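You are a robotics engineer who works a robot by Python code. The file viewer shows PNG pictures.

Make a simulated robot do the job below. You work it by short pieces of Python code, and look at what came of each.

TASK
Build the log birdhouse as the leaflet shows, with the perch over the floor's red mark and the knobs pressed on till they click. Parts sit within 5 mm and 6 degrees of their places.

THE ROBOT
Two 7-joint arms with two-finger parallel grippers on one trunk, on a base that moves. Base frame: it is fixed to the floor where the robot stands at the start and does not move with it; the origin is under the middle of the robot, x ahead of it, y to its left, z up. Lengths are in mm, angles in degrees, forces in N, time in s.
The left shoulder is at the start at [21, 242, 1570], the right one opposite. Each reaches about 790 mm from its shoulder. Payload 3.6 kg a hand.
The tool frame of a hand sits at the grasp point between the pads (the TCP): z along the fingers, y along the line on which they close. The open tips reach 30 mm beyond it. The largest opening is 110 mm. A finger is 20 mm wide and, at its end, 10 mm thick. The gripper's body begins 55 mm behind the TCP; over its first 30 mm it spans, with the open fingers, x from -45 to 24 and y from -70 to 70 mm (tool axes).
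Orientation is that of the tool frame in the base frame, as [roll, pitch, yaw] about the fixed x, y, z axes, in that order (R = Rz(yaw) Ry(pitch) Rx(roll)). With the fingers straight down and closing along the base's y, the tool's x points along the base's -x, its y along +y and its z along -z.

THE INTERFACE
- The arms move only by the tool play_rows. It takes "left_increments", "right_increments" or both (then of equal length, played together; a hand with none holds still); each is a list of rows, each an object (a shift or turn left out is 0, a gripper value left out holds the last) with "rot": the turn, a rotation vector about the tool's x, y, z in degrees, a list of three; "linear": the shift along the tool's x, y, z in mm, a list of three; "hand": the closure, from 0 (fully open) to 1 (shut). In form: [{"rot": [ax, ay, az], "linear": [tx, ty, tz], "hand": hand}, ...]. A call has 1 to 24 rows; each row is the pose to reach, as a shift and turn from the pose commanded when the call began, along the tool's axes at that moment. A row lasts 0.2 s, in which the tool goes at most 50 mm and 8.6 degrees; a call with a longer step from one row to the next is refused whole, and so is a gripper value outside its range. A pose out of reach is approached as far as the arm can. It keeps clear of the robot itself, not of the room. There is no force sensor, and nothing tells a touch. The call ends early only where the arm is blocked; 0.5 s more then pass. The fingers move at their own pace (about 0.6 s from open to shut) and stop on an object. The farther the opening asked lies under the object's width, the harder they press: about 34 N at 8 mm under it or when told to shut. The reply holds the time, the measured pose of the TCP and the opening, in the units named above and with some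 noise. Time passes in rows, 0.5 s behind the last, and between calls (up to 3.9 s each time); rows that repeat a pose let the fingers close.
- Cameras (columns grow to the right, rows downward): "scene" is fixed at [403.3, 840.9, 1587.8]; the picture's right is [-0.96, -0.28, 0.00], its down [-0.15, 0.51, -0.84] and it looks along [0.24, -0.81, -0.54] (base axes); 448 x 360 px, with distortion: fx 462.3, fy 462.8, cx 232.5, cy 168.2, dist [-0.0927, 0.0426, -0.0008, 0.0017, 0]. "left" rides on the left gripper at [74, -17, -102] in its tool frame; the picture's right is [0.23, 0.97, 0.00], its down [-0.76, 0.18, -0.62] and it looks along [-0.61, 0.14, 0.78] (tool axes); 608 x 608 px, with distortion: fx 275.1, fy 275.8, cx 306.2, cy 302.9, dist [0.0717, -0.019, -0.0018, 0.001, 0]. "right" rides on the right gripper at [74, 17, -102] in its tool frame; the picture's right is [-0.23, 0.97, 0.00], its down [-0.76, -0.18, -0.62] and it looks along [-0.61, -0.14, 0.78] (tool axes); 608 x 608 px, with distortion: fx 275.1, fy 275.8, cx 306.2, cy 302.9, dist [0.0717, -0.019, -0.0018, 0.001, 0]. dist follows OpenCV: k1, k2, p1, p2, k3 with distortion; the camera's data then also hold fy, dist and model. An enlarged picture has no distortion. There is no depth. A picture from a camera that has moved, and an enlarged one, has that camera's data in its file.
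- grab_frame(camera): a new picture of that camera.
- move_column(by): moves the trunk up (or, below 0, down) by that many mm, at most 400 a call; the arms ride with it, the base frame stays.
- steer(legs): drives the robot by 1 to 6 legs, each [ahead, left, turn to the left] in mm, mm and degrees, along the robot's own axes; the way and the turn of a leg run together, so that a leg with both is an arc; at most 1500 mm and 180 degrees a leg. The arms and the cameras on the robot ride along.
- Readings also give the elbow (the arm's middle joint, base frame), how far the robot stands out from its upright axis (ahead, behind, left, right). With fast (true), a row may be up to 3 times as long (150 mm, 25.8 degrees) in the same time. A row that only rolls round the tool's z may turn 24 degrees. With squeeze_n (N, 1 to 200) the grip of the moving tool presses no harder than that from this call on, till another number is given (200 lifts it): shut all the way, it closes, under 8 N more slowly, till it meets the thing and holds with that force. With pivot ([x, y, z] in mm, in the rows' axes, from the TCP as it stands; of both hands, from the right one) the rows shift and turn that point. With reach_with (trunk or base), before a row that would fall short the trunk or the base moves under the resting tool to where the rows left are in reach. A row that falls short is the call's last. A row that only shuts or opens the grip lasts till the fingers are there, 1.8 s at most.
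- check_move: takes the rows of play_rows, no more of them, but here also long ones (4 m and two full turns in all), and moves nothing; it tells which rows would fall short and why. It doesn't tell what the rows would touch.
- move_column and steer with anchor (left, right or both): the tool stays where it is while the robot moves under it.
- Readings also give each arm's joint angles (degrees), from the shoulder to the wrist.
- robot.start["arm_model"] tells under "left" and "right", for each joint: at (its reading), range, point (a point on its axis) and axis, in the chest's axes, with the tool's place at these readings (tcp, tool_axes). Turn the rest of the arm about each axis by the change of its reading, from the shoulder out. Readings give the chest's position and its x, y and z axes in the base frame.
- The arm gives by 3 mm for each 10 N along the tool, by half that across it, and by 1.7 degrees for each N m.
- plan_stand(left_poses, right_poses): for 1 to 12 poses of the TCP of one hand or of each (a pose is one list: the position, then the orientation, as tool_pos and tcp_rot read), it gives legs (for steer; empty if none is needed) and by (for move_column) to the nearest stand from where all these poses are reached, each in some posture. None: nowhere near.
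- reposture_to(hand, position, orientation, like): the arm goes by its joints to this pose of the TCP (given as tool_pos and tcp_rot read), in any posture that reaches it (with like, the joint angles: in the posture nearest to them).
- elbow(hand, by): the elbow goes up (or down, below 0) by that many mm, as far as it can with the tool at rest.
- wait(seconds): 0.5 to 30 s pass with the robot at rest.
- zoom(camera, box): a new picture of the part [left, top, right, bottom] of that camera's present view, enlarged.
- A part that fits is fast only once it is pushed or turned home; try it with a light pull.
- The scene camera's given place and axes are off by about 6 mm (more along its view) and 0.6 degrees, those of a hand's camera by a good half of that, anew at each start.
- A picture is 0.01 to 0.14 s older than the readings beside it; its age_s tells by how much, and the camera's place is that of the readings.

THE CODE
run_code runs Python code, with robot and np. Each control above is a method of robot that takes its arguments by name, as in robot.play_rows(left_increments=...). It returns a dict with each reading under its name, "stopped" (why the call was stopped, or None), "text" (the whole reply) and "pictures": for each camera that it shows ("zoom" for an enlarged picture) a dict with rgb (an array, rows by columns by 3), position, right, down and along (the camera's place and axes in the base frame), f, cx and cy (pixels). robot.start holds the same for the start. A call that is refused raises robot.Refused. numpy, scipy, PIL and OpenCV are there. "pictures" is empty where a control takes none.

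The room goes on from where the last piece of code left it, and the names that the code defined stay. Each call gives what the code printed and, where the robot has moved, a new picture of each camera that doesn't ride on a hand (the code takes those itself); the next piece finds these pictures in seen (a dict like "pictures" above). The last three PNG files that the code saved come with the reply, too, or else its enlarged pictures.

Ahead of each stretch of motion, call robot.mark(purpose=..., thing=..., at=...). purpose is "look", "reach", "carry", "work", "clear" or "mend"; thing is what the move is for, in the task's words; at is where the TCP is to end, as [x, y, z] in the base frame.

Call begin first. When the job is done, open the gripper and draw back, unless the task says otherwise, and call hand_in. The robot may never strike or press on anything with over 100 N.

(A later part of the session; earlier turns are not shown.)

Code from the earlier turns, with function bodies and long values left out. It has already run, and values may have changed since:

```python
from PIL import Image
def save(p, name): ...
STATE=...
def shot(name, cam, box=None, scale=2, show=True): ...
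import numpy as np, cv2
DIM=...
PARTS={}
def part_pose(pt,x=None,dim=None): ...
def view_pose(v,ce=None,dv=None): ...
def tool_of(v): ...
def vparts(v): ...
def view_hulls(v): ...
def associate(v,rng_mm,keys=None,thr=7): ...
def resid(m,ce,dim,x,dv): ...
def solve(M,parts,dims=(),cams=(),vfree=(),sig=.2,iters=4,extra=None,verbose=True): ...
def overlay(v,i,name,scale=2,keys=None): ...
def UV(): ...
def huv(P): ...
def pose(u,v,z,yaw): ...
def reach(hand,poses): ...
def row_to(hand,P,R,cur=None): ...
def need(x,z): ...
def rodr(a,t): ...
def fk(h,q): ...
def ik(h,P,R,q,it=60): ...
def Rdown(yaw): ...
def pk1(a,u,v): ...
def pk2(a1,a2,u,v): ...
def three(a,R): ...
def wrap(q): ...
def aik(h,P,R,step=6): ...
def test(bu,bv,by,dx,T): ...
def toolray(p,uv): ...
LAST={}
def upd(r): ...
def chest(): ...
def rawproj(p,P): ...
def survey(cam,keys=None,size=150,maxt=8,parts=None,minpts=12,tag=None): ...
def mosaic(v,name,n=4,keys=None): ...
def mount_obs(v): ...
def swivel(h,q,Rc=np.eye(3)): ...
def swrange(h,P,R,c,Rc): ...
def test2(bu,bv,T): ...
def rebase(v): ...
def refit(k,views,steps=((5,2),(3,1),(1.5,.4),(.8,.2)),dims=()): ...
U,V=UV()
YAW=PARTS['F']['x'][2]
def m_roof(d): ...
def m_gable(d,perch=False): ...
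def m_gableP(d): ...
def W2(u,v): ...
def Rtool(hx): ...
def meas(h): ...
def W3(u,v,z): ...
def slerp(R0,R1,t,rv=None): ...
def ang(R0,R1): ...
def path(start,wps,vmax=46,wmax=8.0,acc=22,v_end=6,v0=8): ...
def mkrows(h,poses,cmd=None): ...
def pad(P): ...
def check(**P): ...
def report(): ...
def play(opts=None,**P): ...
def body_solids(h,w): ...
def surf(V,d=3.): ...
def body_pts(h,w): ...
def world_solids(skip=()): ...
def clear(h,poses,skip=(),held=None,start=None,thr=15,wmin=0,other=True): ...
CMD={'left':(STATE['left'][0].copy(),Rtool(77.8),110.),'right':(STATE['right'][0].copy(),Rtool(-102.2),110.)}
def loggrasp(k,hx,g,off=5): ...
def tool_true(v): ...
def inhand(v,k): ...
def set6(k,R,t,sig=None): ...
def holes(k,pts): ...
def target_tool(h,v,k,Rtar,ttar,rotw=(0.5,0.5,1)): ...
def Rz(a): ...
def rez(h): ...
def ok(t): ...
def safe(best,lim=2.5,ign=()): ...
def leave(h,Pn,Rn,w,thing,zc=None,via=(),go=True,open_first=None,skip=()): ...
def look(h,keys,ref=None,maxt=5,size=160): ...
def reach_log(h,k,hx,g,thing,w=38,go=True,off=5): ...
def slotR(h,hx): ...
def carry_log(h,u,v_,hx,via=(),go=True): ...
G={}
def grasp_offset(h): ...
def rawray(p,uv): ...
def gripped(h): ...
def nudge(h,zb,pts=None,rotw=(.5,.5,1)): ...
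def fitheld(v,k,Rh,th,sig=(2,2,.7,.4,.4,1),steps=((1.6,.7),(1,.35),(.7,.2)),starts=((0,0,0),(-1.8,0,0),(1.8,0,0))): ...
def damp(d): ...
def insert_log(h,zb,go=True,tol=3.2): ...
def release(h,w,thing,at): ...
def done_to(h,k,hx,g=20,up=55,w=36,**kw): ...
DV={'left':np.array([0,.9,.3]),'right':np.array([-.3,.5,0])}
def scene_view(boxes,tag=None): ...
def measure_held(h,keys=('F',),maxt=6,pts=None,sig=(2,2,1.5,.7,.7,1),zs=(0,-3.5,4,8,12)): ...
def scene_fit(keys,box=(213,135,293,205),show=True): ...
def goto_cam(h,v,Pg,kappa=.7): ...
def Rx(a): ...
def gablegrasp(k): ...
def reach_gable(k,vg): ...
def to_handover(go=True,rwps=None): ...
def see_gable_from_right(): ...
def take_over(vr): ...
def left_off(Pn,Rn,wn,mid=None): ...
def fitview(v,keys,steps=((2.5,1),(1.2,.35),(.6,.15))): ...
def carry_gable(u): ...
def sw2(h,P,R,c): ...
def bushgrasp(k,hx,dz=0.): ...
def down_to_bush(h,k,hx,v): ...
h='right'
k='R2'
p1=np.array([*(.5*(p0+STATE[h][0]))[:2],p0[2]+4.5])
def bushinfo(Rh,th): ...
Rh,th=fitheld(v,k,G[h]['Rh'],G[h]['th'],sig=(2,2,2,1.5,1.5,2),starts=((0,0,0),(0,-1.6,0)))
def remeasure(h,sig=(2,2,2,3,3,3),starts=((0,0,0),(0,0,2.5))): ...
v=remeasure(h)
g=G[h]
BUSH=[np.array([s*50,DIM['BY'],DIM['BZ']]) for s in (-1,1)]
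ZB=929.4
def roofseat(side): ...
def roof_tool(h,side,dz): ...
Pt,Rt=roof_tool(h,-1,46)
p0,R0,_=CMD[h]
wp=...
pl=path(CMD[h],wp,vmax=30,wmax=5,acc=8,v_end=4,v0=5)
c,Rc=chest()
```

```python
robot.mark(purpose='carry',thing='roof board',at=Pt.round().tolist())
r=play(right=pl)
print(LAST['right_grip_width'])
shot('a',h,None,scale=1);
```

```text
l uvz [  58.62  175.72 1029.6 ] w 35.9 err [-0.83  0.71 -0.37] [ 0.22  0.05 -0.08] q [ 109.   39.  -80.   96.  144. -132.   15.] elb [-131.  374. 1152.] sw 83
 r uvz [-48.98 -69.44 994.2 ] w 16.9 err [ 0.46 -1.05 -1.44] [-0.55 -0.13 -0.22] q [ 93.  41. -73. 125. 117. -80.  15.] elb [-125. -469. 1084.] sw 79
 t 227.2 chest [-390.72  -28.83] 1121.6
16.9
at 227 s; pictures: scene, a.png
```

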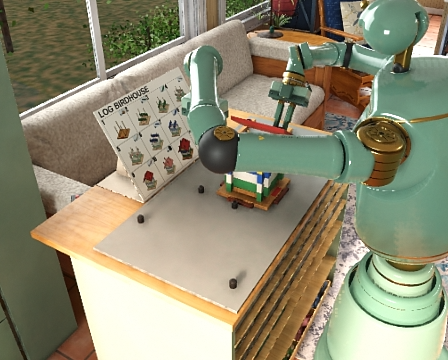

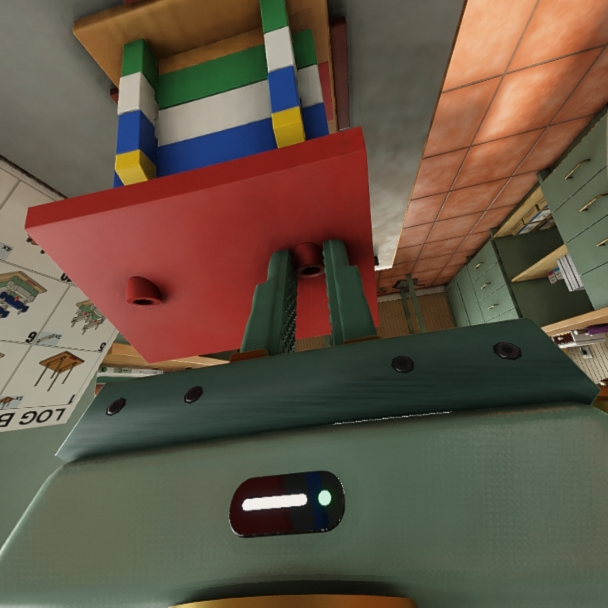

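```python
HOUSE=['F','GA','GP']+[c_+str(i) for c_ in 'GWB' for i in (1,2,3,4)]
def measure_roof(h,ref=HOUSE,maxt=10,sig=(1.5,1.5,1.5,1.5,1.5,1.5)):
    g=G[h]; k=g['k']; p,R=meas(h); set6(k,R@g['Rh'],p+R@g['th']); PARTS[k]['held']=True
    v=look(h,[k]+list(ref),ref=list(ref),maxt=maxt,size=150)
    Rh,th=fitheld(v,k,g['Rh'],g['th'],sig=sig,steps=((2.5,1.2),(1.6,.7),(1,.35),(.7,.2)),starts=((0,0,0),(0,0,2.5))); PARTS[k]['held']=True
    bushinfo(Rh,th); g.update(Rh2=Rh,th2=th,view=v)
    ax=np.array([0,np.sin(np.radians(35)),np.cos(np.radians(35))])
    print(' bush tops',holes(k,BUSH),'\n hole bottoms',holes(k,[b_-ax*19.5 for b_ in BUSH])); return v
v=measure_roof(h); mosaic(v,'b.png',6)
```

```text
view dv [ 0.08 -0.12 -0.22 -1.57 -1.22 -1.11] n 683 med 0.16
 in hand [-59.38 -49.88  43.3 ] [ 0.03 -0.02  0.01] score 163/206
 bush top in hand [-3.68  0.32 27.31] surface z 33.02 normal [ 0. -0. -1.] ridge dir [ 0. -1.  0.]
 bush tops [array([-49.71, -52.47, 972.92]), array([ 50.28, -53.28, 973.55])] 
 hole bottoms [array([-49.59, -52.6 , 953.42]), array([ 50.4 , -53.41, 954.05])]
at 227 s; pictures: none, as the robot has not moved
```

View /workdir/runs/start0/b.png

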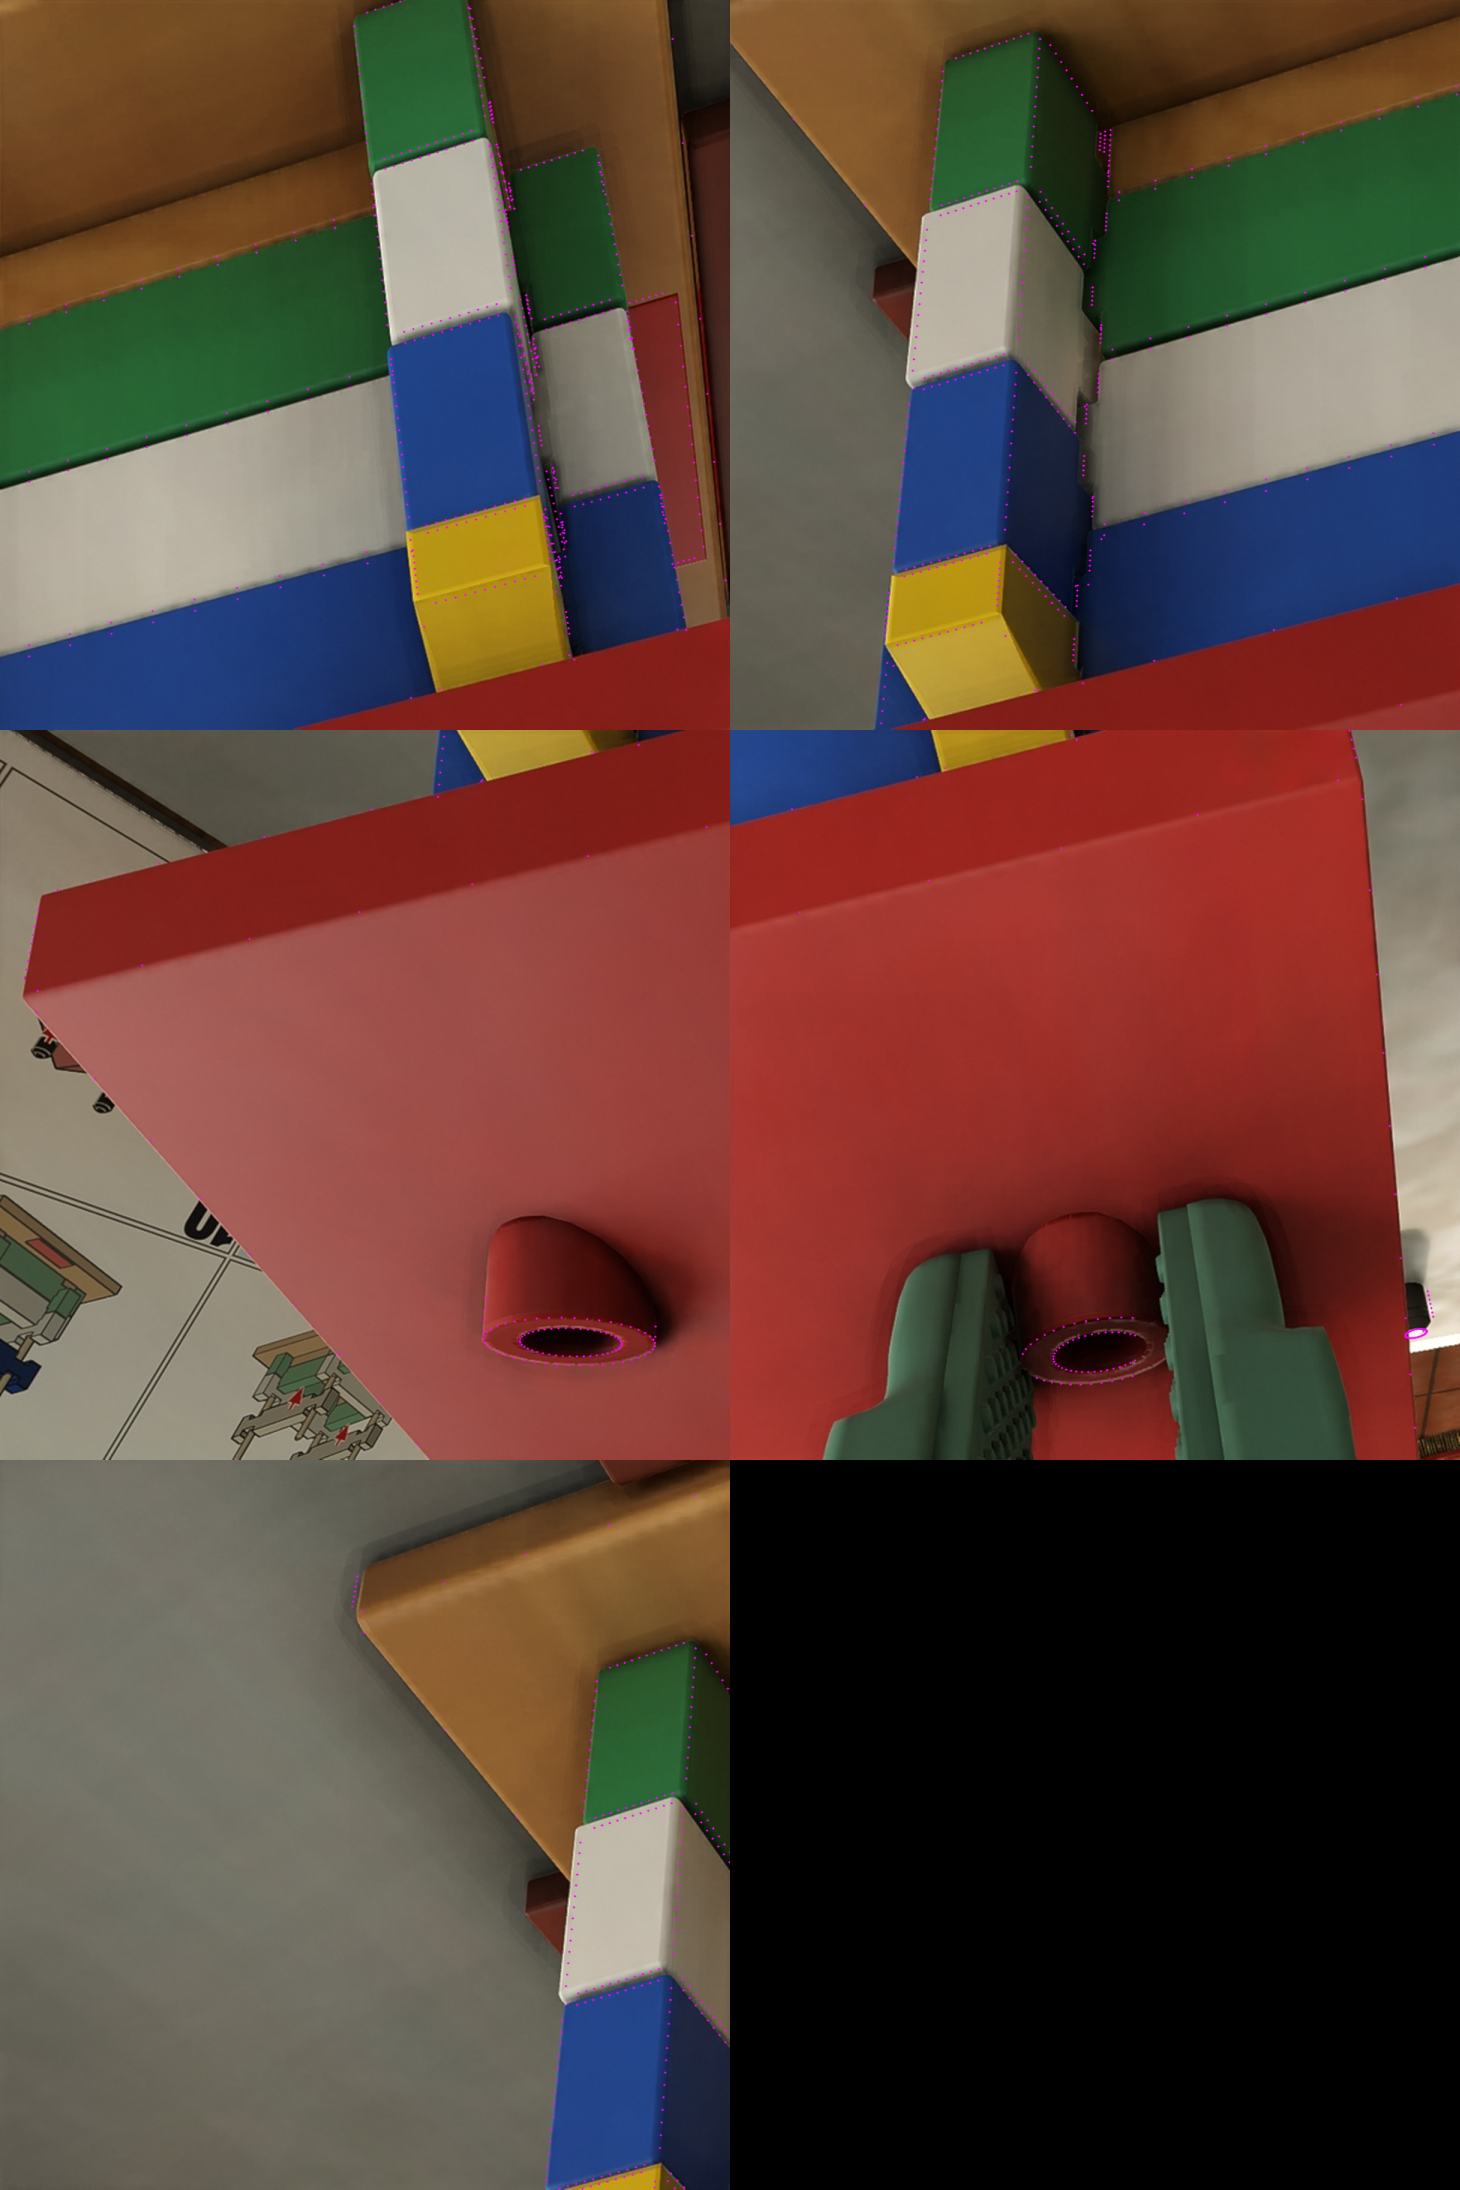

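```python
import copy
dv0=v['dv'].copy(); Rh,th=g['Rh2'],g['th2']
def holes_for(v,Rh,th):
    R,t=tool_true(v); return [np.array([*huv(P),P[2]]).round(1) for P in [t+R@(Rh@b_+th) for b_ in BUSH]]
for ref in (['F'],[a for a in HOUSE if a!='F']):
    fitview(v,ref); print(ref[:2],holes_for(v,Rh,th))
v['dv']=dv0
Rp,tp=roofseat(-1); g.update(Rp=Rp,tp=tp)
Pa,Ra=target_tool(h,v,k,Rp,tp+[0,0,40.5],(.7,.7,1))
print(Pa-CMD[h][0])
```

```text
view dv [-0.09 -0.03 -0.08 -0.32 -0.51 -1.56] n 75 med 0.07
['F'] [array([-49. , -51.7, 972. ]), array([ 51. , -52.2, 972.6])]
 view dv [-0.01 -0.15 -0.02 -1.21 -0.36 -1.96] n 577 med 0.16
['GA', 'GP'] [array([-50. , -51.6, 971.9]), array([ 50. , -52. , 972.6])]
 corr uvz [-0.01  2.34 -3.09] rot [0.32 0.19 0.46]
[ 0.51  2.28 -3.09]
at 227 s; pictures: none, as the robot has not moved
```

```python
fitview(v,['F']); R,t=tool_true(v); set6(k,R@Rh,t+R@th); PARTS[k]['held']=True
Pa,Ra=target_tool(h,v,k,Rp,tp+[0,0,40],(.7,.7,1)); Pa=Pa+.3*V
p0=CMD[h][0]
pl=[((p0+Pa)/2,slerp(CMD[h][1],Ra,.5),0.),(Pa,Ra,0.)]
robot.mark(purpose='carry',thing='roof board',at=(Pa-[0,0,40]).round().tolist())
play(rezero=False,right=pl)
v=measure_roof(h); Rh,th=g['Rh2'],g['th2']
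for ref in ([a for a in HOUSE if a!='F'],['F']):
    fitview(v,ref); print(ref[:2],holes_for(v,Rh,th))
```

```text
view dv [-0.09 -0.03 -0.08 -0.32 -0.51 -1.56] n 75 med 0.07
 corr uvz [-0.74  1.46 -2.66] rot [0.44 0.13 0.32]
 l uvz [  58.72  175.75 1029.6 ] w 35.9 err [-0.73  0.71 -0.37] [ 0.22  0.05 -0.08] q [ 109.   39.  -80.   96.  144. -132.   15.] elb [-131.  374. 1152.] sw 83
 r uvz [-50.01 -65.88 991.9 ] w 16.9 err [ 0.45  1.08 -0.65] [-0.39 -0.31  0.01] q [ 92.  41. -73. 124. 116. -80.  14.] elb [-128. -468. 1079.] sw 79
 t 227.9 chest [-390.52  -28.79] 1121.6
 view dv [-0.09 -0.09 -0.2  -0.52 -0.98 -2.14] n 654 med 0.18
 in hand [-59.36 -49.87  43.21] [ 0.05 -0.05  0.03] score 168/215
 bush top in hand [-3.67  0.35 27.27] surface z 32.99 normal [ 0. -0. -1.] ridge dir [ 0. -1.  0.]
 bush tops [array([-50.03, -48.43, 969.38]), array([ 49.97, -48.28, 969.9 ])] 
 hole bottoms [array([-49.93, -48.4 , 949.88]), array([ 50.07, -48.26, 950.4 ])]
 view dv [-0.02 -0.01  0.01  0.09 -2.45 -0.06] n 595 med 0.20
['GA', 'GP'] [array([-49.7, -49.6, 971.6]), array([ 50.3, -49.1, 971.9])]
 view dv [-0.   -0.01 -0.1   0.58  0.42 -1.13] n 45 med 0.09
['F'] [array([-49.6, -46.7, 970.5]), array([ 50.4, -46.4, 970.9])]
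at 228 s; pictures: scene, 762_zoom.png, 763_zoom.png, 764_zoom.png
```

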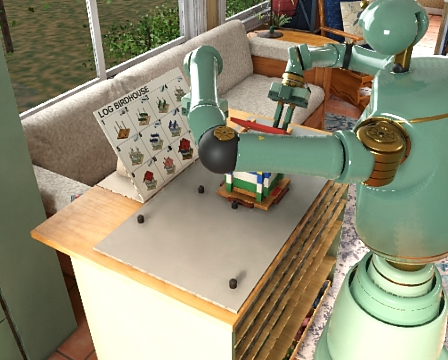

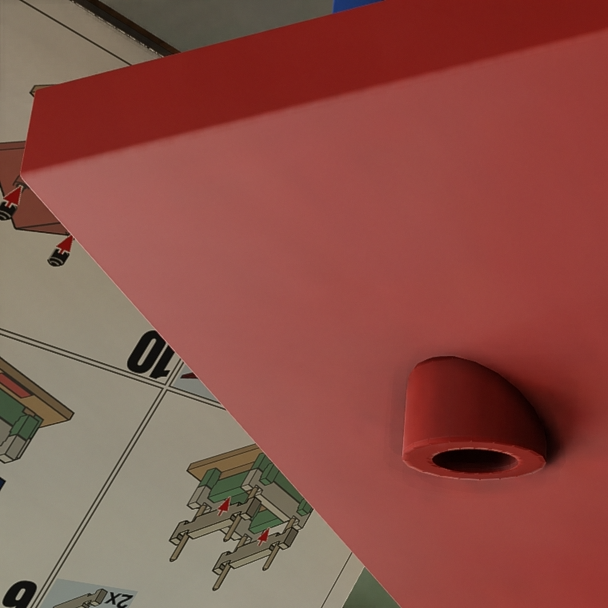

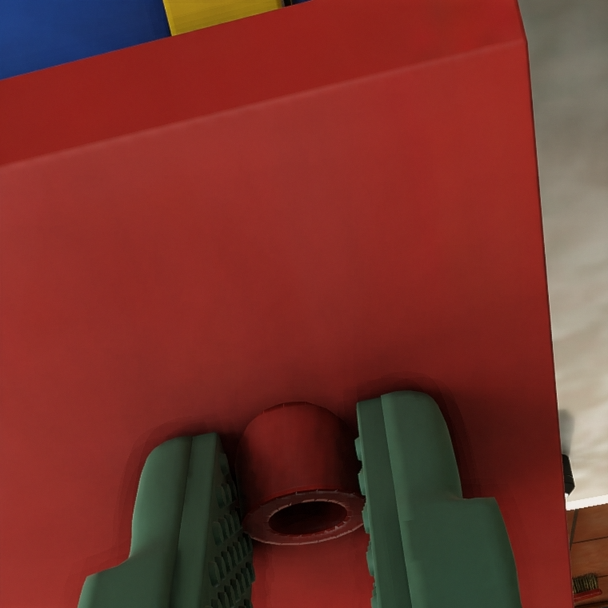

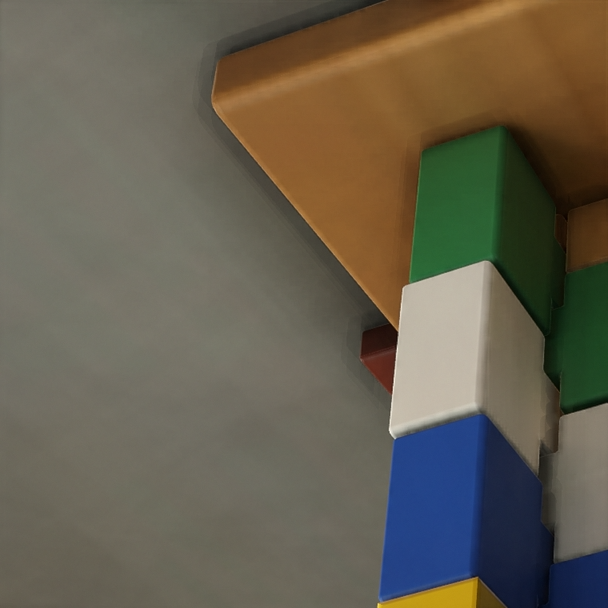

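```python
v['dv']=np.array([-0.09,-0.09,-0.2,-0.52,-0.98,-2.14]); R,t=tool_true(v); set6(k,R@Rh,t+R@th); PARTS[k]['held']=True
shot('a','left',None,scale=1)
vs=scene_view([[215,100,295,164],[215,145,295,209]]); fitview(vs,['F'])
im=np.concatenate([overlay(vs,i,None,2) for i in (0,1)],0); Image.fromarray(im).save('s.png')
```

```text
view dv [ 0.01 -0.09 -0.05 -0.21  1.65  0.77] n 169 med 0.24
at 228 s; pictures: a.png, s.png
```

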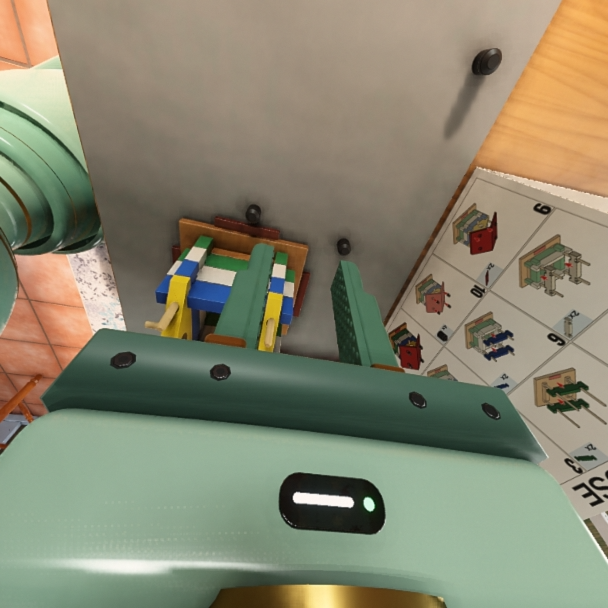

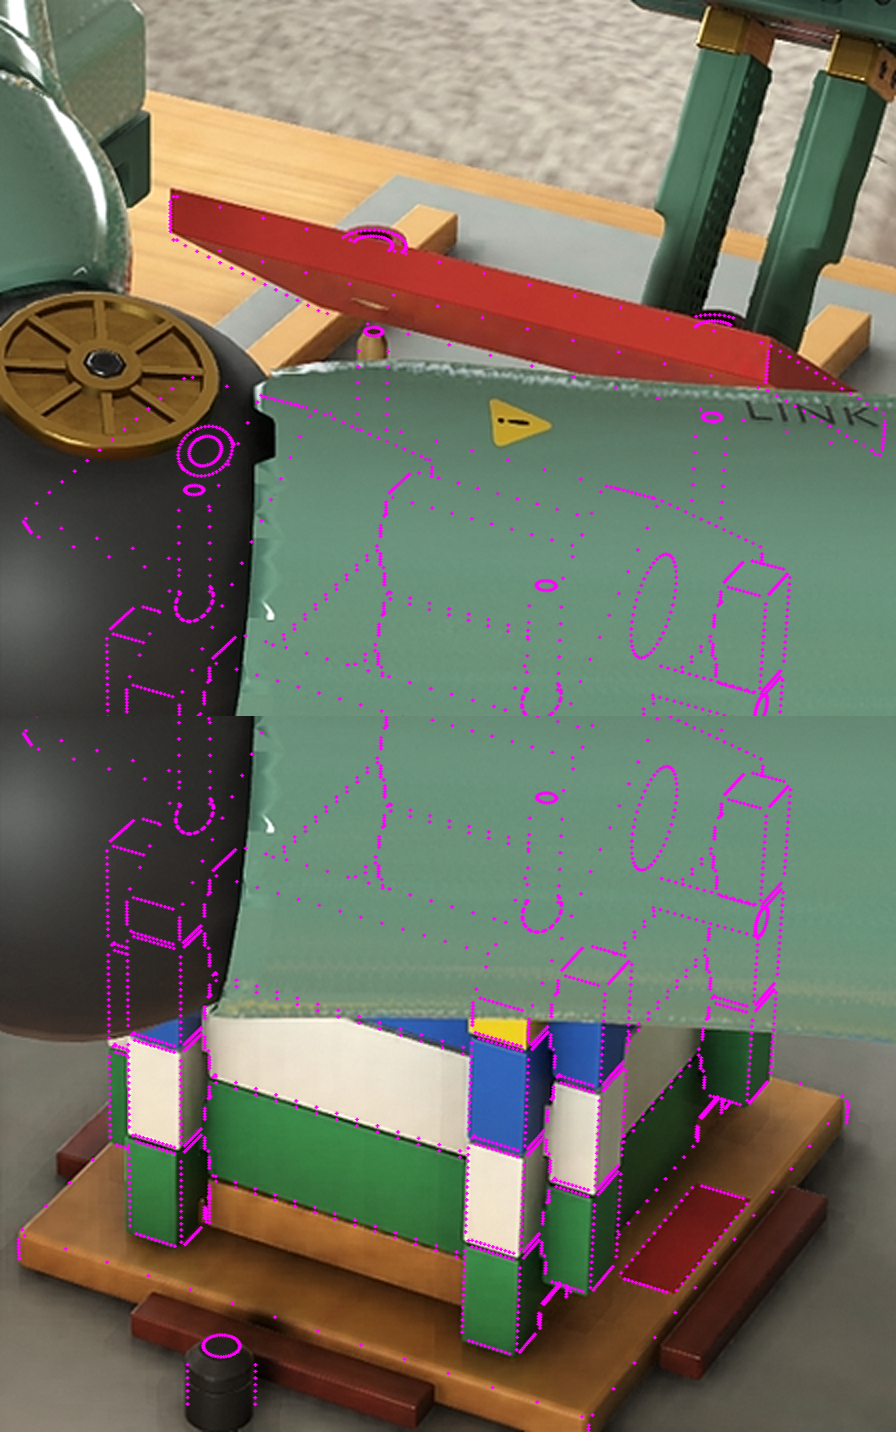

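```python
p0,R0,_=CMD[h]
Pa=p0-.4*V
pl=[(Pa-[0,0,dz],R0,0.) for dz in (3,6.5,10,14)]
robot.mark(purpose='carry',thing='roof board',at=(Pa-[0,0,40]).round().tolist())
play(rezero=False,right=pl)
v=measure_roof(h)
vs=scene_view([[215,100,295,164]]); save(vs['tiles'][0],'s.png')
```

```text
l uvz [  58.62  175.72 1029.6 ] w 35.9 err [-0.83  0.71 -0.37] [ 0.22  0.05 -0.08] q [ 109.   39.  -80.   96.  144. -132.   15.] elb [-131.  374. 1152.] sw 83
 r uvz [-49.57 -67.32 977.7 ] w 16.9 err [ 0.64 -0.03 -0.85] [-0.39 -0.31  0.01] q [ 90.  41. -73. 124. 114. -79.  14.] elb [-126. -471. 1072.] sw 78
 t 229.0 chest [-390.62  -28.81] 1121.6
 view dv [-0.16 -0.11 -0.18 -0.39  0.25 -1.14] n 657 med 0.20
 in hand [-59.31 -49.8   43.35] [-0.03  0.11 -0.01] score 158/206
 bush top in hand [-3.63  0.36 27.18] surface z 32.90 normal [-0. -0. -1.] ridge dir [ 0. -1.  0.]
 bush tops [array([-49.79, -48.79, 956.08]), array([ 50.21, -48.48, 956.57])] 
 hole bottoms [array([-49.69, -48.84, 936.58]), array([ 50.31, -48.53, 937.07])]
at 229 s; pictures: scene, s.png
```

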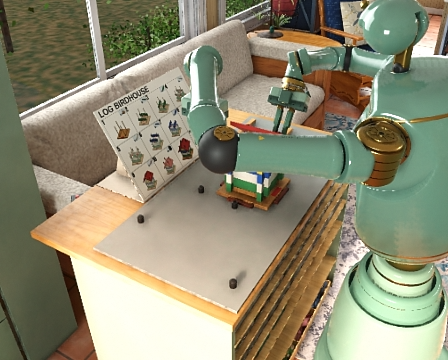

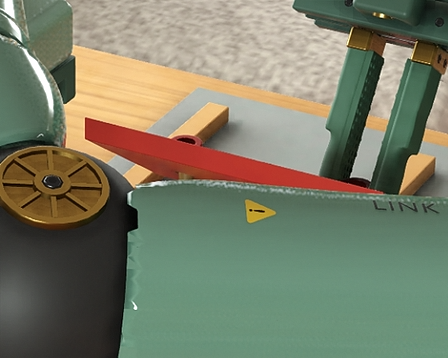

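```python
p0,R0,_=CMD[h]
Pb=p0-[0,0,26.4]-.2*V
pl=path(CMD[h],[dict(p=Pb,v=9)],acc=6,v0=5,v_end=3)
robot.mark(purpose='carry',thing='roof board',at=Pb.round().tolist())
play(rezero=False,right=pl)
v=measure_roof(h); shot('a',h,None,scale=1); mosaic(v,'b.png',4)
```

```text
l uvz [  58.62  175.72 1029.6 ] w 35.9 err [-0.83  0.71 -0.37] [ 0.22  0.05 -0.08] q [ 109.   39.  -80.   96.  144. -132.   15.] elb [-131.  374. 1152.] sw 83
 r uvz [-48.7  -68.46 950.6 ] w 16.9 err [ 1.28 -1.13 -1.55] [-0.39 -0.31  0.01] q [ 87.  42. -74. 125. 110. -77.  12.] elb [-129. -470. 1056.] sw 78
 t 230.1 chest [-390.62  -28.81] 1121.6
 view dv [-0.02 -0.05 -0.22 -1.2  -0.65  0.41] n 563 med 0.14
 in hand [-59.41 -49.88  43.1 ] [ 0.19 -0.17  0.06] score 127/169
 bush top in hand [-3.71  0.41 27.4 ] surface z 33.11 normal [ 0.  0. -1.] ridge dir [ 0.01 -1.   -0.  ]
 bush tops [array([-49.54, -50.68, 930.67]), array([ 50.46, -50.75, 931.25])] 
 hole bottoms [array([-49.42, -50.59, 911.17]), array([ 50.57, -50.67, 911.75])]
at 230 s; pictures: scene, a.png, b.png
```

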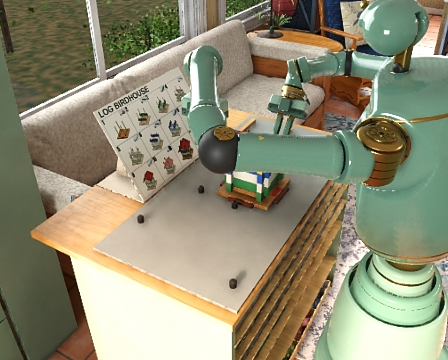

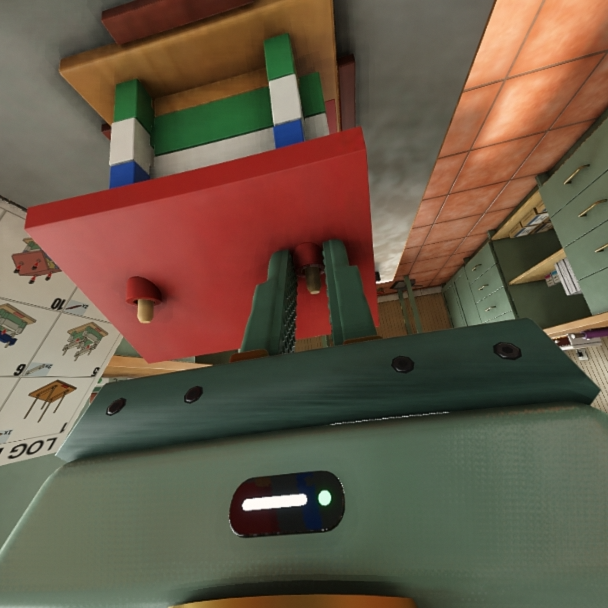

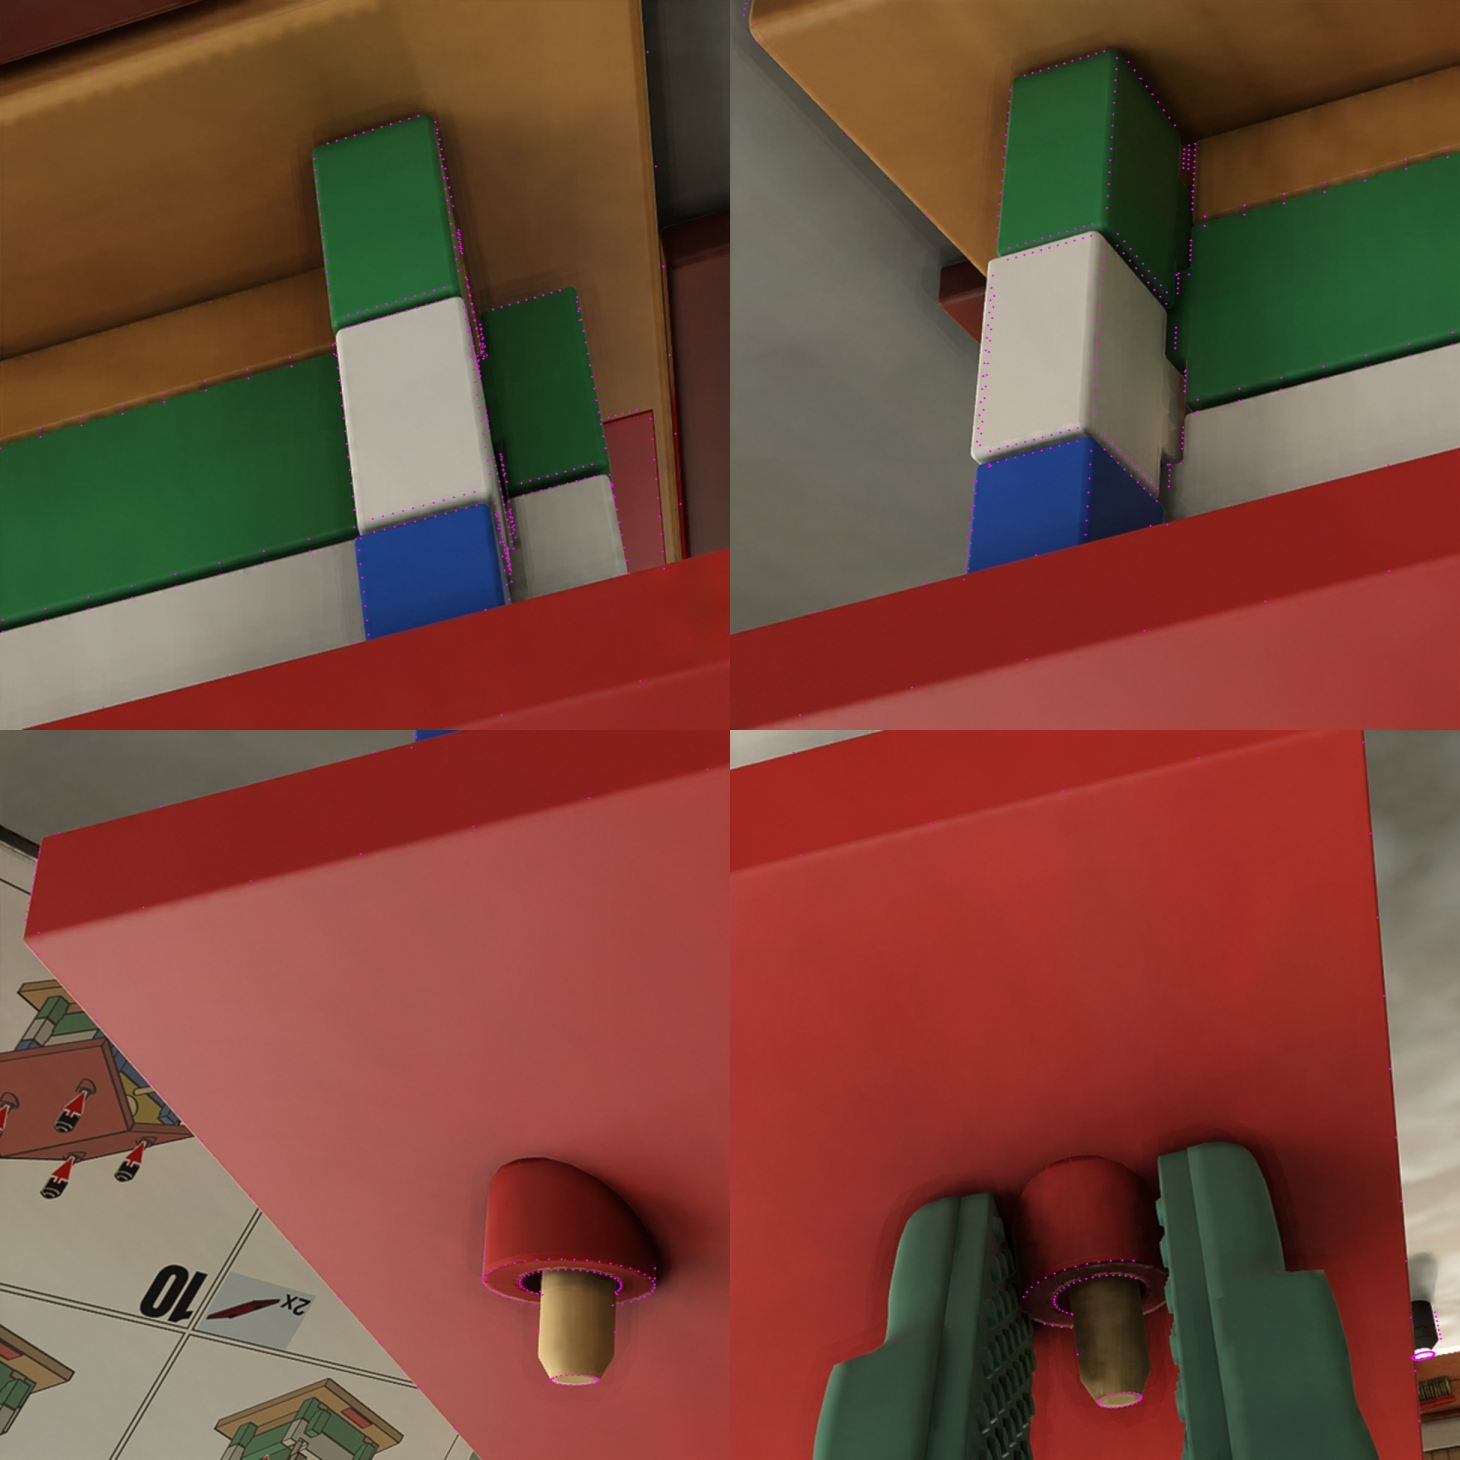

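```python
Ppark=W3(-135,-265,1020)
print(release(h,32,'roof board',Ppark))
set6(k,*roofseat(-1),(1.5,1.5,2,1.5,1.5,1.5))
v=look(h,[k,'F'],ref=['F'],maxt=7); refit(k,[v],((2,.8),(1,.3),(.6,.15))); print(holes(k,BUSH)); vR2=v
c,Rc=chest()
for P in (W3(-135,-265,1020),W3(-110,-265,1010),W3(-100,-250,1000),W3(-120,-240,990)):
    print(huv(P),sw2('right',P,CMD['right'][1],c))
Pg,Rg=bushgrasp('R1',90,2.5); print(huv(Pg),Pg[2])
for dv_ in (-60,-80,-100,-110,-130):
    print(dv_,sw2('left',Pg,Rg,c+dv_*V))
```

```text
l uvz [  58.62  175.72 1029.6 ] w 35.9 err [-0.83  0.71 -0.37] [ 0.22  0.05 -0.08] q [ 109.   39.  -80.   96.  144. -132.   15.] elb [-131.  374. 1152.] sw 83
 r uvz [-48.89 -68.5  950.5 ] w 32.3 err [ 1.08 -1.13 -1.65] [-0.4  -0.38 -0.15] q [ 87.  42. -74. 125. 110. -77.  12.] elb [-129. -470. 1056.] sw 78
 t 230.7 chest [-390.72  -28.83] 1121.6
True
 view dv [-0.11  0.04 -0.02 -0.88 -0.91  0.61] n 129 med 0.08
n 212 med 0.082 in.3 0.91
R2 [ 664.17 -290.03  947.07   -0.12    0.07   -0.02] [0.16 0.17 0.26 0.23 0.11 0.14]
[array([-49.66, -51.25, 928.28]), array([ 50.34, -51.29, 928.21])]
[-135. -265.] (262, [(45, 4, 24), (60, 4, 6), (75, 4, -7), (90, 4, -21), (105, 4, -37)])
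[-110. -265.] (283, [(40, 3, 29), (55, 9, 9), (70, 9, -4), (85, 9, -18), (105, 9, -37)])
[-100. -250.] (286, [(44, 9, 22), (59, 9, 5), (74, 9, -7), (89, 9, -19), (109, 9, -39)])
[-120. -240.] (263, [(44, 4, 23), (59, 4, 7), (74, 4, -5), (89, 4, -17), (109, 4, -36)])
[  80.03 -192.81] 830.301499842641
-60 (579, [(41, 3, 3), (56, 5, 4), (71, 7, 3), (86, 7, 0), (101, 6, -2), (116, 4, -6)])
-80 (567, [(42, 7, 7), (57, 10, 6), (72, 12, 5), (87, 12, 2), (102, 11, 0), (117, 8, -5)])
-100 (556, [(44, 12, 9), (59, 15, 9), (74, 16, 7), (89, 16, 4), (104, 15, 0), (119, 12, -5)])
-110 (550, [(44, 14, 10), (59, 17, 9), (74, 18, 7), (89, 18, 4), (104, 17, 0), (119, 14, -5)])
-130 (540, [(40, 16, 12), (55, 20, 11), (70, 22, 9), (85, 23, 6), (100, 21, 1), (115, 19, -3)])
at 231 s; pictures: scene, 789_zoom.png, 790_zoom.png, 791_zoom.png
```

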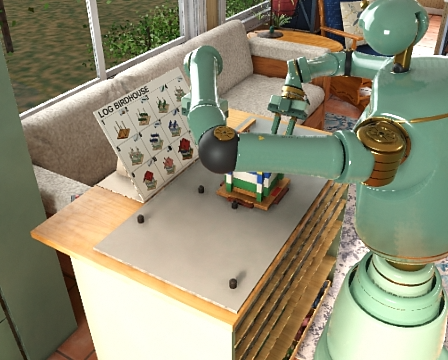

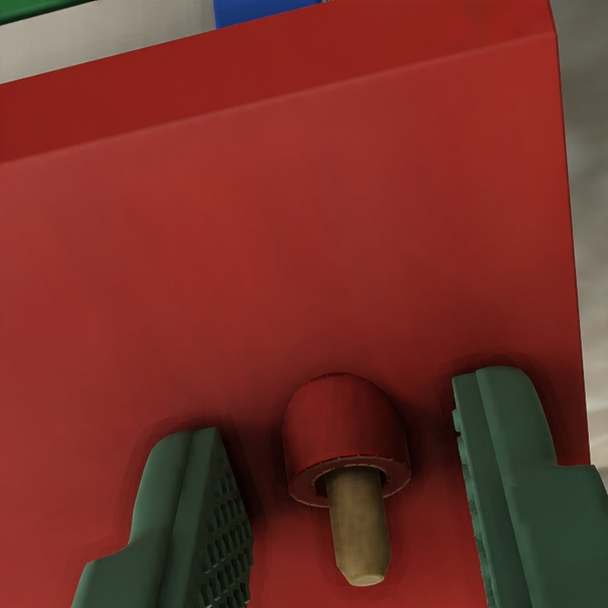

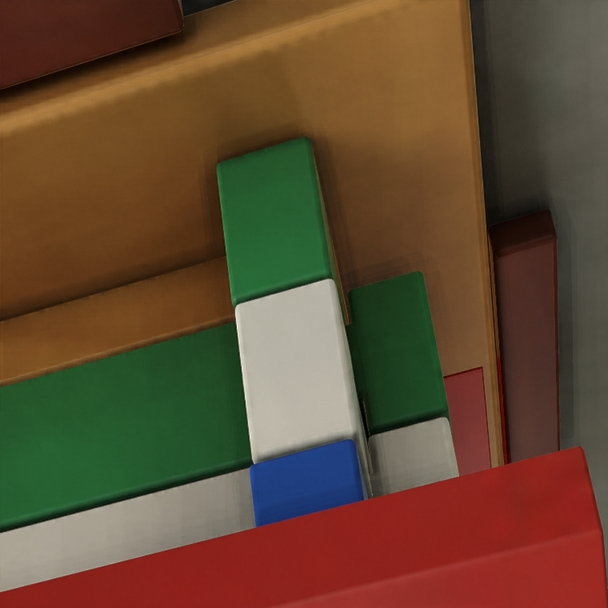

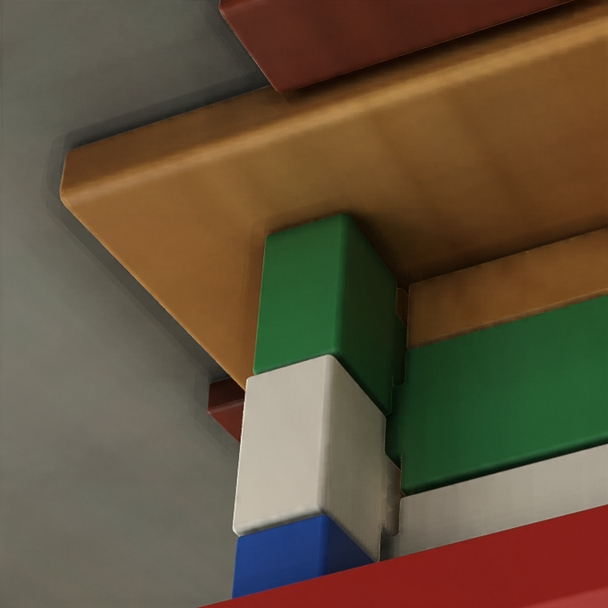

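```python
p=robot.start['pictures']['scene']; im=cv2.resize(np.asarray(p['rgb']).astype(np.uint8),None,fx=3,fy=3,interpolation=cv2.INTER_CUBIC)
print({k_:v_ for k_,v_ in LAST.items() if k_ not in('text',) and ('robot' in k_ or 'stand' in k_ or 'trunk' in k_)})
pp=dict(p); pp['cam']='scene'
for vv,col in ((-49,(0,255,0)),(-155,(255,0,0))):
    cc=W3(-475,vv,0); P=np.array([cc+280*np.array([np.cos(t),np.sin(t),0])+[0,0,zz] for t in np.linspace(0,6.28,60) for zz in (0,300)])
    uv,q=rawproj(pp,P)
    for a in uv: cv2.circle(im,(int(a[0]*3),int(a[1]*3)),2,col,-1)
Image.fromarray(im).save('s.png')
h='right'; p0,R0,w0=CMD[h]
Ppark=W3(-90,-270,1005)
plR=path(CMD[h],[dict(p=p0-R0[:,2]*60,r=35),dict(p=Ppark)],v_end=10)
b=clear(h,plR,thr=20); t=check(right=plR); print(sw2(h,Ppark,R0,c))
```

```text
{'trunk travel left (down, up)': [-234.0, 529.0], 'robot x, y, heading': [189.7, -232.0, -12.2], 'stands out': [596.0, 288.0, 507.0, 478.0]}
clear right {('hand', 'F'): (12.1, 1), ('hand', 'GA'): (19.4, 1), ('hand', 'R2'): (6.9, 1)}
check 7 rows: every row is in reach
(303, [(40, 5, 26), (55, 13, 7), (70, 13, -6), (85, 13, -20), (105, 13, -38)])
at 231 s; pictures: scene, s.png
```

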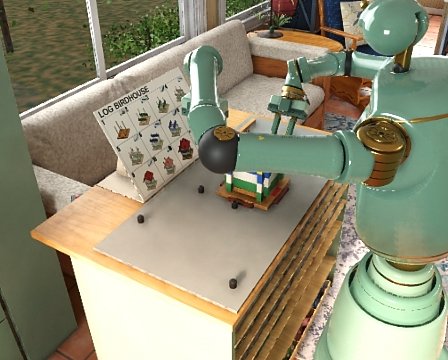

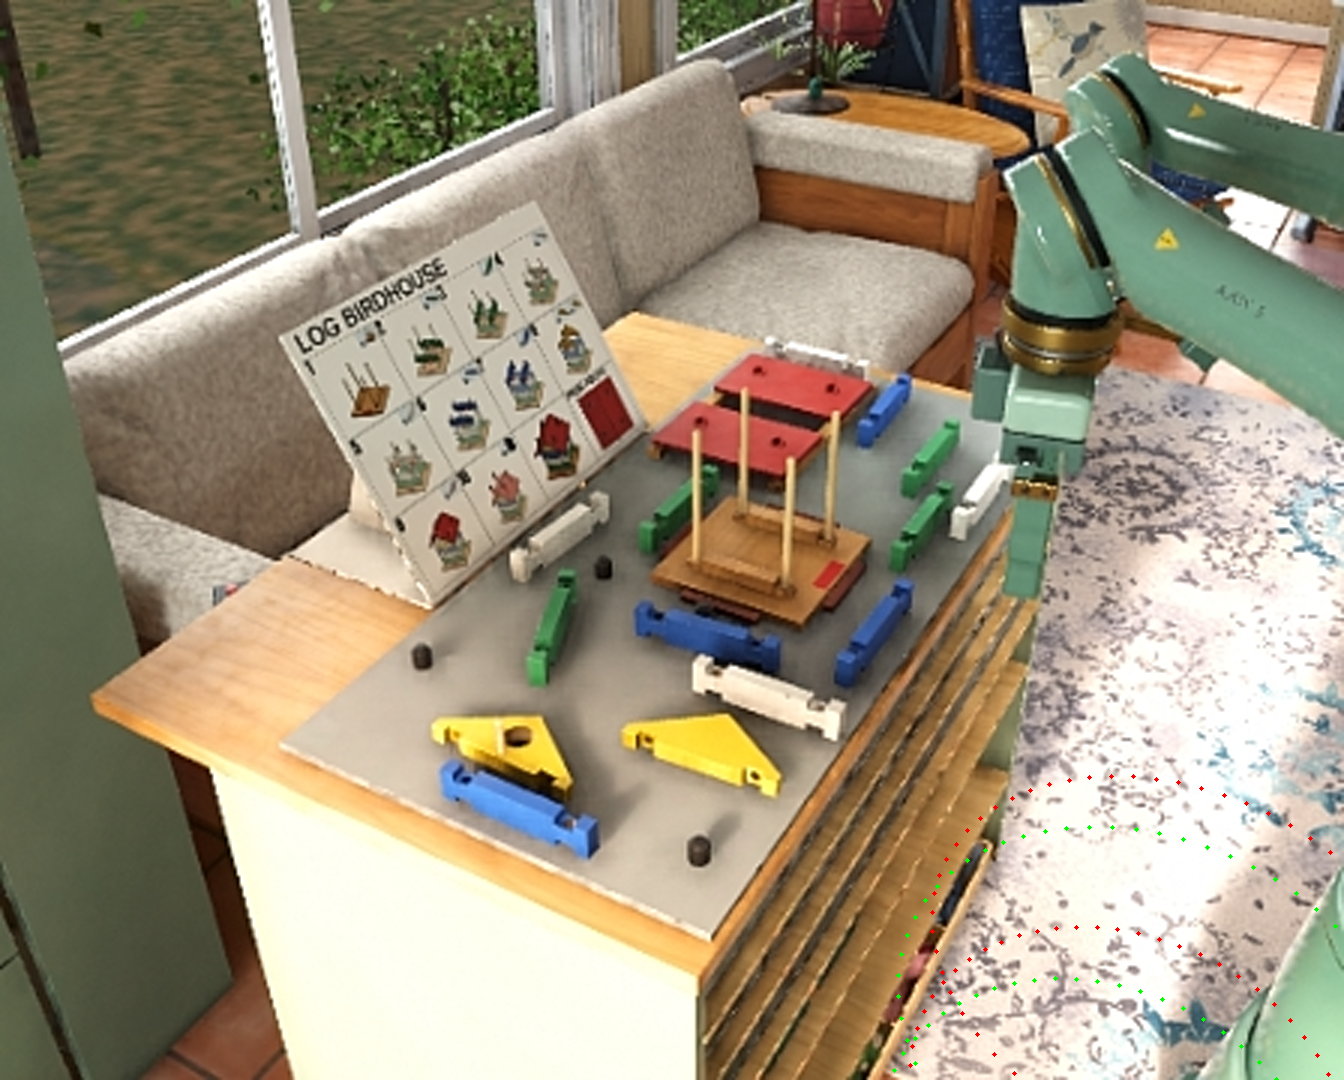

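```python
robot.mark(purpose='clear',thing='roof board',at=Ppark.round().tolist())
play(right=plR)
def drive(legs,purpose,thing,at):
    robot.mark(purpose=purpose,thing=thing,at=np.round(at).tolist())
    old={h:meas(h) for h in ('left','right')}; b0=np.array(LAST['robot x, y, heading'],float)
    r=upd(robot.steer(legs=legs)); b1=np.array(LAST['robot x, y, heading'],float)
    dR=Rz(b1[2]-b0[2])
    for h in ('left','right'):
        p,R=meas(h); CMD[h]=(p+dR@(CMD[h][0]-old[h][0]),dR@CMD[h][1],CMD[h][2])
    print(r['stopped'],b0,b1); report(); return r
Pg,Rg=bushgrasp('R1',90,2.8)
r=drive([[-2,-100,0]],'reach','roof board',Pg)
print(r['text'])
```

```text
l uvz [  58.62  175.72 1029.7 ] w 35.9 err [-0.83  0.71 -0.27] [ 0.22  0.05 -0.08] q [ 109.   39.  -80.   96.  144. -132.   15.] elb [-130.  375. 1152.] sw 83
 r uvz [ -90.74 -270.68 1005.8 ] w 32.3 err [-0.88 -0.49  0.8 ] [-0.4  -0.38 -0.15] q [ 85.  83. -63. 132. 143. -84. -19.] elb [-309. -590. 1108.] sw 85
 t 233.1 chest [-390.82  -28.85] 1121.6
None [ 189.7 -232.   -12.2] [ 162.8 -330.6  -12.4]
 l uvz [  57.35   75.71 1028.6 ] w 35.9 err [-0.83  0.71 -0.27] [0.22 0.05 0.22] q [ 109.   39.  -80.   96.  144. -132.   15.] elb [-126.  267. 1151.] sw 83
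 r uvz [ -90.82 -372.78 1005.6 ] w 32.3 err [-0.62 -0.34  0.56] [-0.22 -0.01  0.24] q [ 85.  83. -63. 132. 143. -84. -19.] elb [-311. -698. 1106.] sw 85
 t 234.8 chest [-389.84 -130.61] 1123.2
time: 234.8
left_tool_pos: [735.8, -232.6, 1028.6]
left_tcp_rot: [-179.9, -0.2, 77.1]
left_grip_width: 35.9
left_joint angles: [109.4, 39.3, -80.0, 95.7, 144.2, -131.9, 15.0]
left_elbow: [599.5, -4.8, 1151.1]
right_tool_pos: [491.1, -636.6, 1005.6]
right_tcp_rot: [-179.9, 35.1, -102.4]
right_grip_width: 32.3
right_joint angles: [85.0, 83.0, -63.2, 131.5, 142.9, -84.3, -19.4]
right_elbow: [204.0, -904.5, 1106.0]
trunk travel left (down, up): [-233.0, 530.0]
robot x, y, heading: [162.8, -330.6, -12.4]
stands out: [596.0, 288.0, 507.0, 597.0]
chest position: [253.8, -333.7, 1123.2]
chest axes: [[0.9519, -0.2091, -0.224], [0.2107, 0.9774, -0.0172], [0.2225, -0.0308, 0.9744]]
at 235 s; pictures: scene
```

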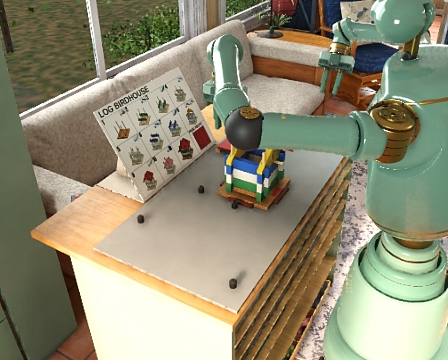

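```python
h='left'; k='R1'; c,Rc=chest()
Pg,Rg=bushgrasp(k,90,2.8); p0,R0,w0=CMD[h]
Ph=Pg+[0,0,42]
pl=path(CMD[h],[dict(p=[*(Ph+28*V)[:2],1028],R=Rg,r=85),dict(p=Ph,w=32)],v_end=8)
b=clear(h,pl,thr=30); t=check(left=pl)
for q in pl[::3]+pl[-1:]: print(np.array([*huv(q[0]),q[0][2]]).round(0),sw2(h,q[0],q[1],c))
if ok(t) and safe(b,8):
    robot.mark(purpose='reach',thing='roof board',at=Pg.round().tolist()); play(left=pl)
    shot('a',h,None,scale=1)
```

```text
clear left {}
check 10 rows: every row is in reach
[  60.   59. 1029.] (449, [(68, 9, 33), (83, 21, 15), (98, 21, 3), (113, 19, -8)])
[  71.  -67. 1028.] (490, [(65, 7, 42), (80, 23, 25), (95, 23, 14), (110, 19, 4), (125, 12, -5)])
[  80. -173.  968.] (538, [(45, 3, 39), (60, 18, 28), (75, 20, 20), (90, 21, 13), (105, 21, 6), (120, 18, 0)])
[  80. -193.  873.] (549, [(44, 12, 16), (59, 15, 14), (74, 17, 11), (89, 17, 7), (104, 16, 2), (119, 14, -3)])
[  80. -193.  873.] (549, [(44, 12, 16), (59, 15, 14), (74, 17, 11), (89, 17, 7), (104, 16, 2), (119, 14, -3)])
 l uvz [  80.15 -193.61  871.2 ] w 32.2 err [-0.06 -0.81 -1.4 ] [0.34 0.13 0.17] q [  92.   -6.  -84.   60.  113. -112.   11.] elb [ -81.   34. 1064.] sw 77
 r uvz [ -89.84 -371.22 1004.6 ] w 32.3 err [ 0.68  0.96 -0.44] [-0.22 -0.01  0.24] q [ 85.  83. -63. 132. 143. -84. -19.] elb [-307. -696. 1109.] sw 85
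 t 238.0 chest [-390.29 -130.41] 1123.8
at 238 s; pictures: scene, a.png
```

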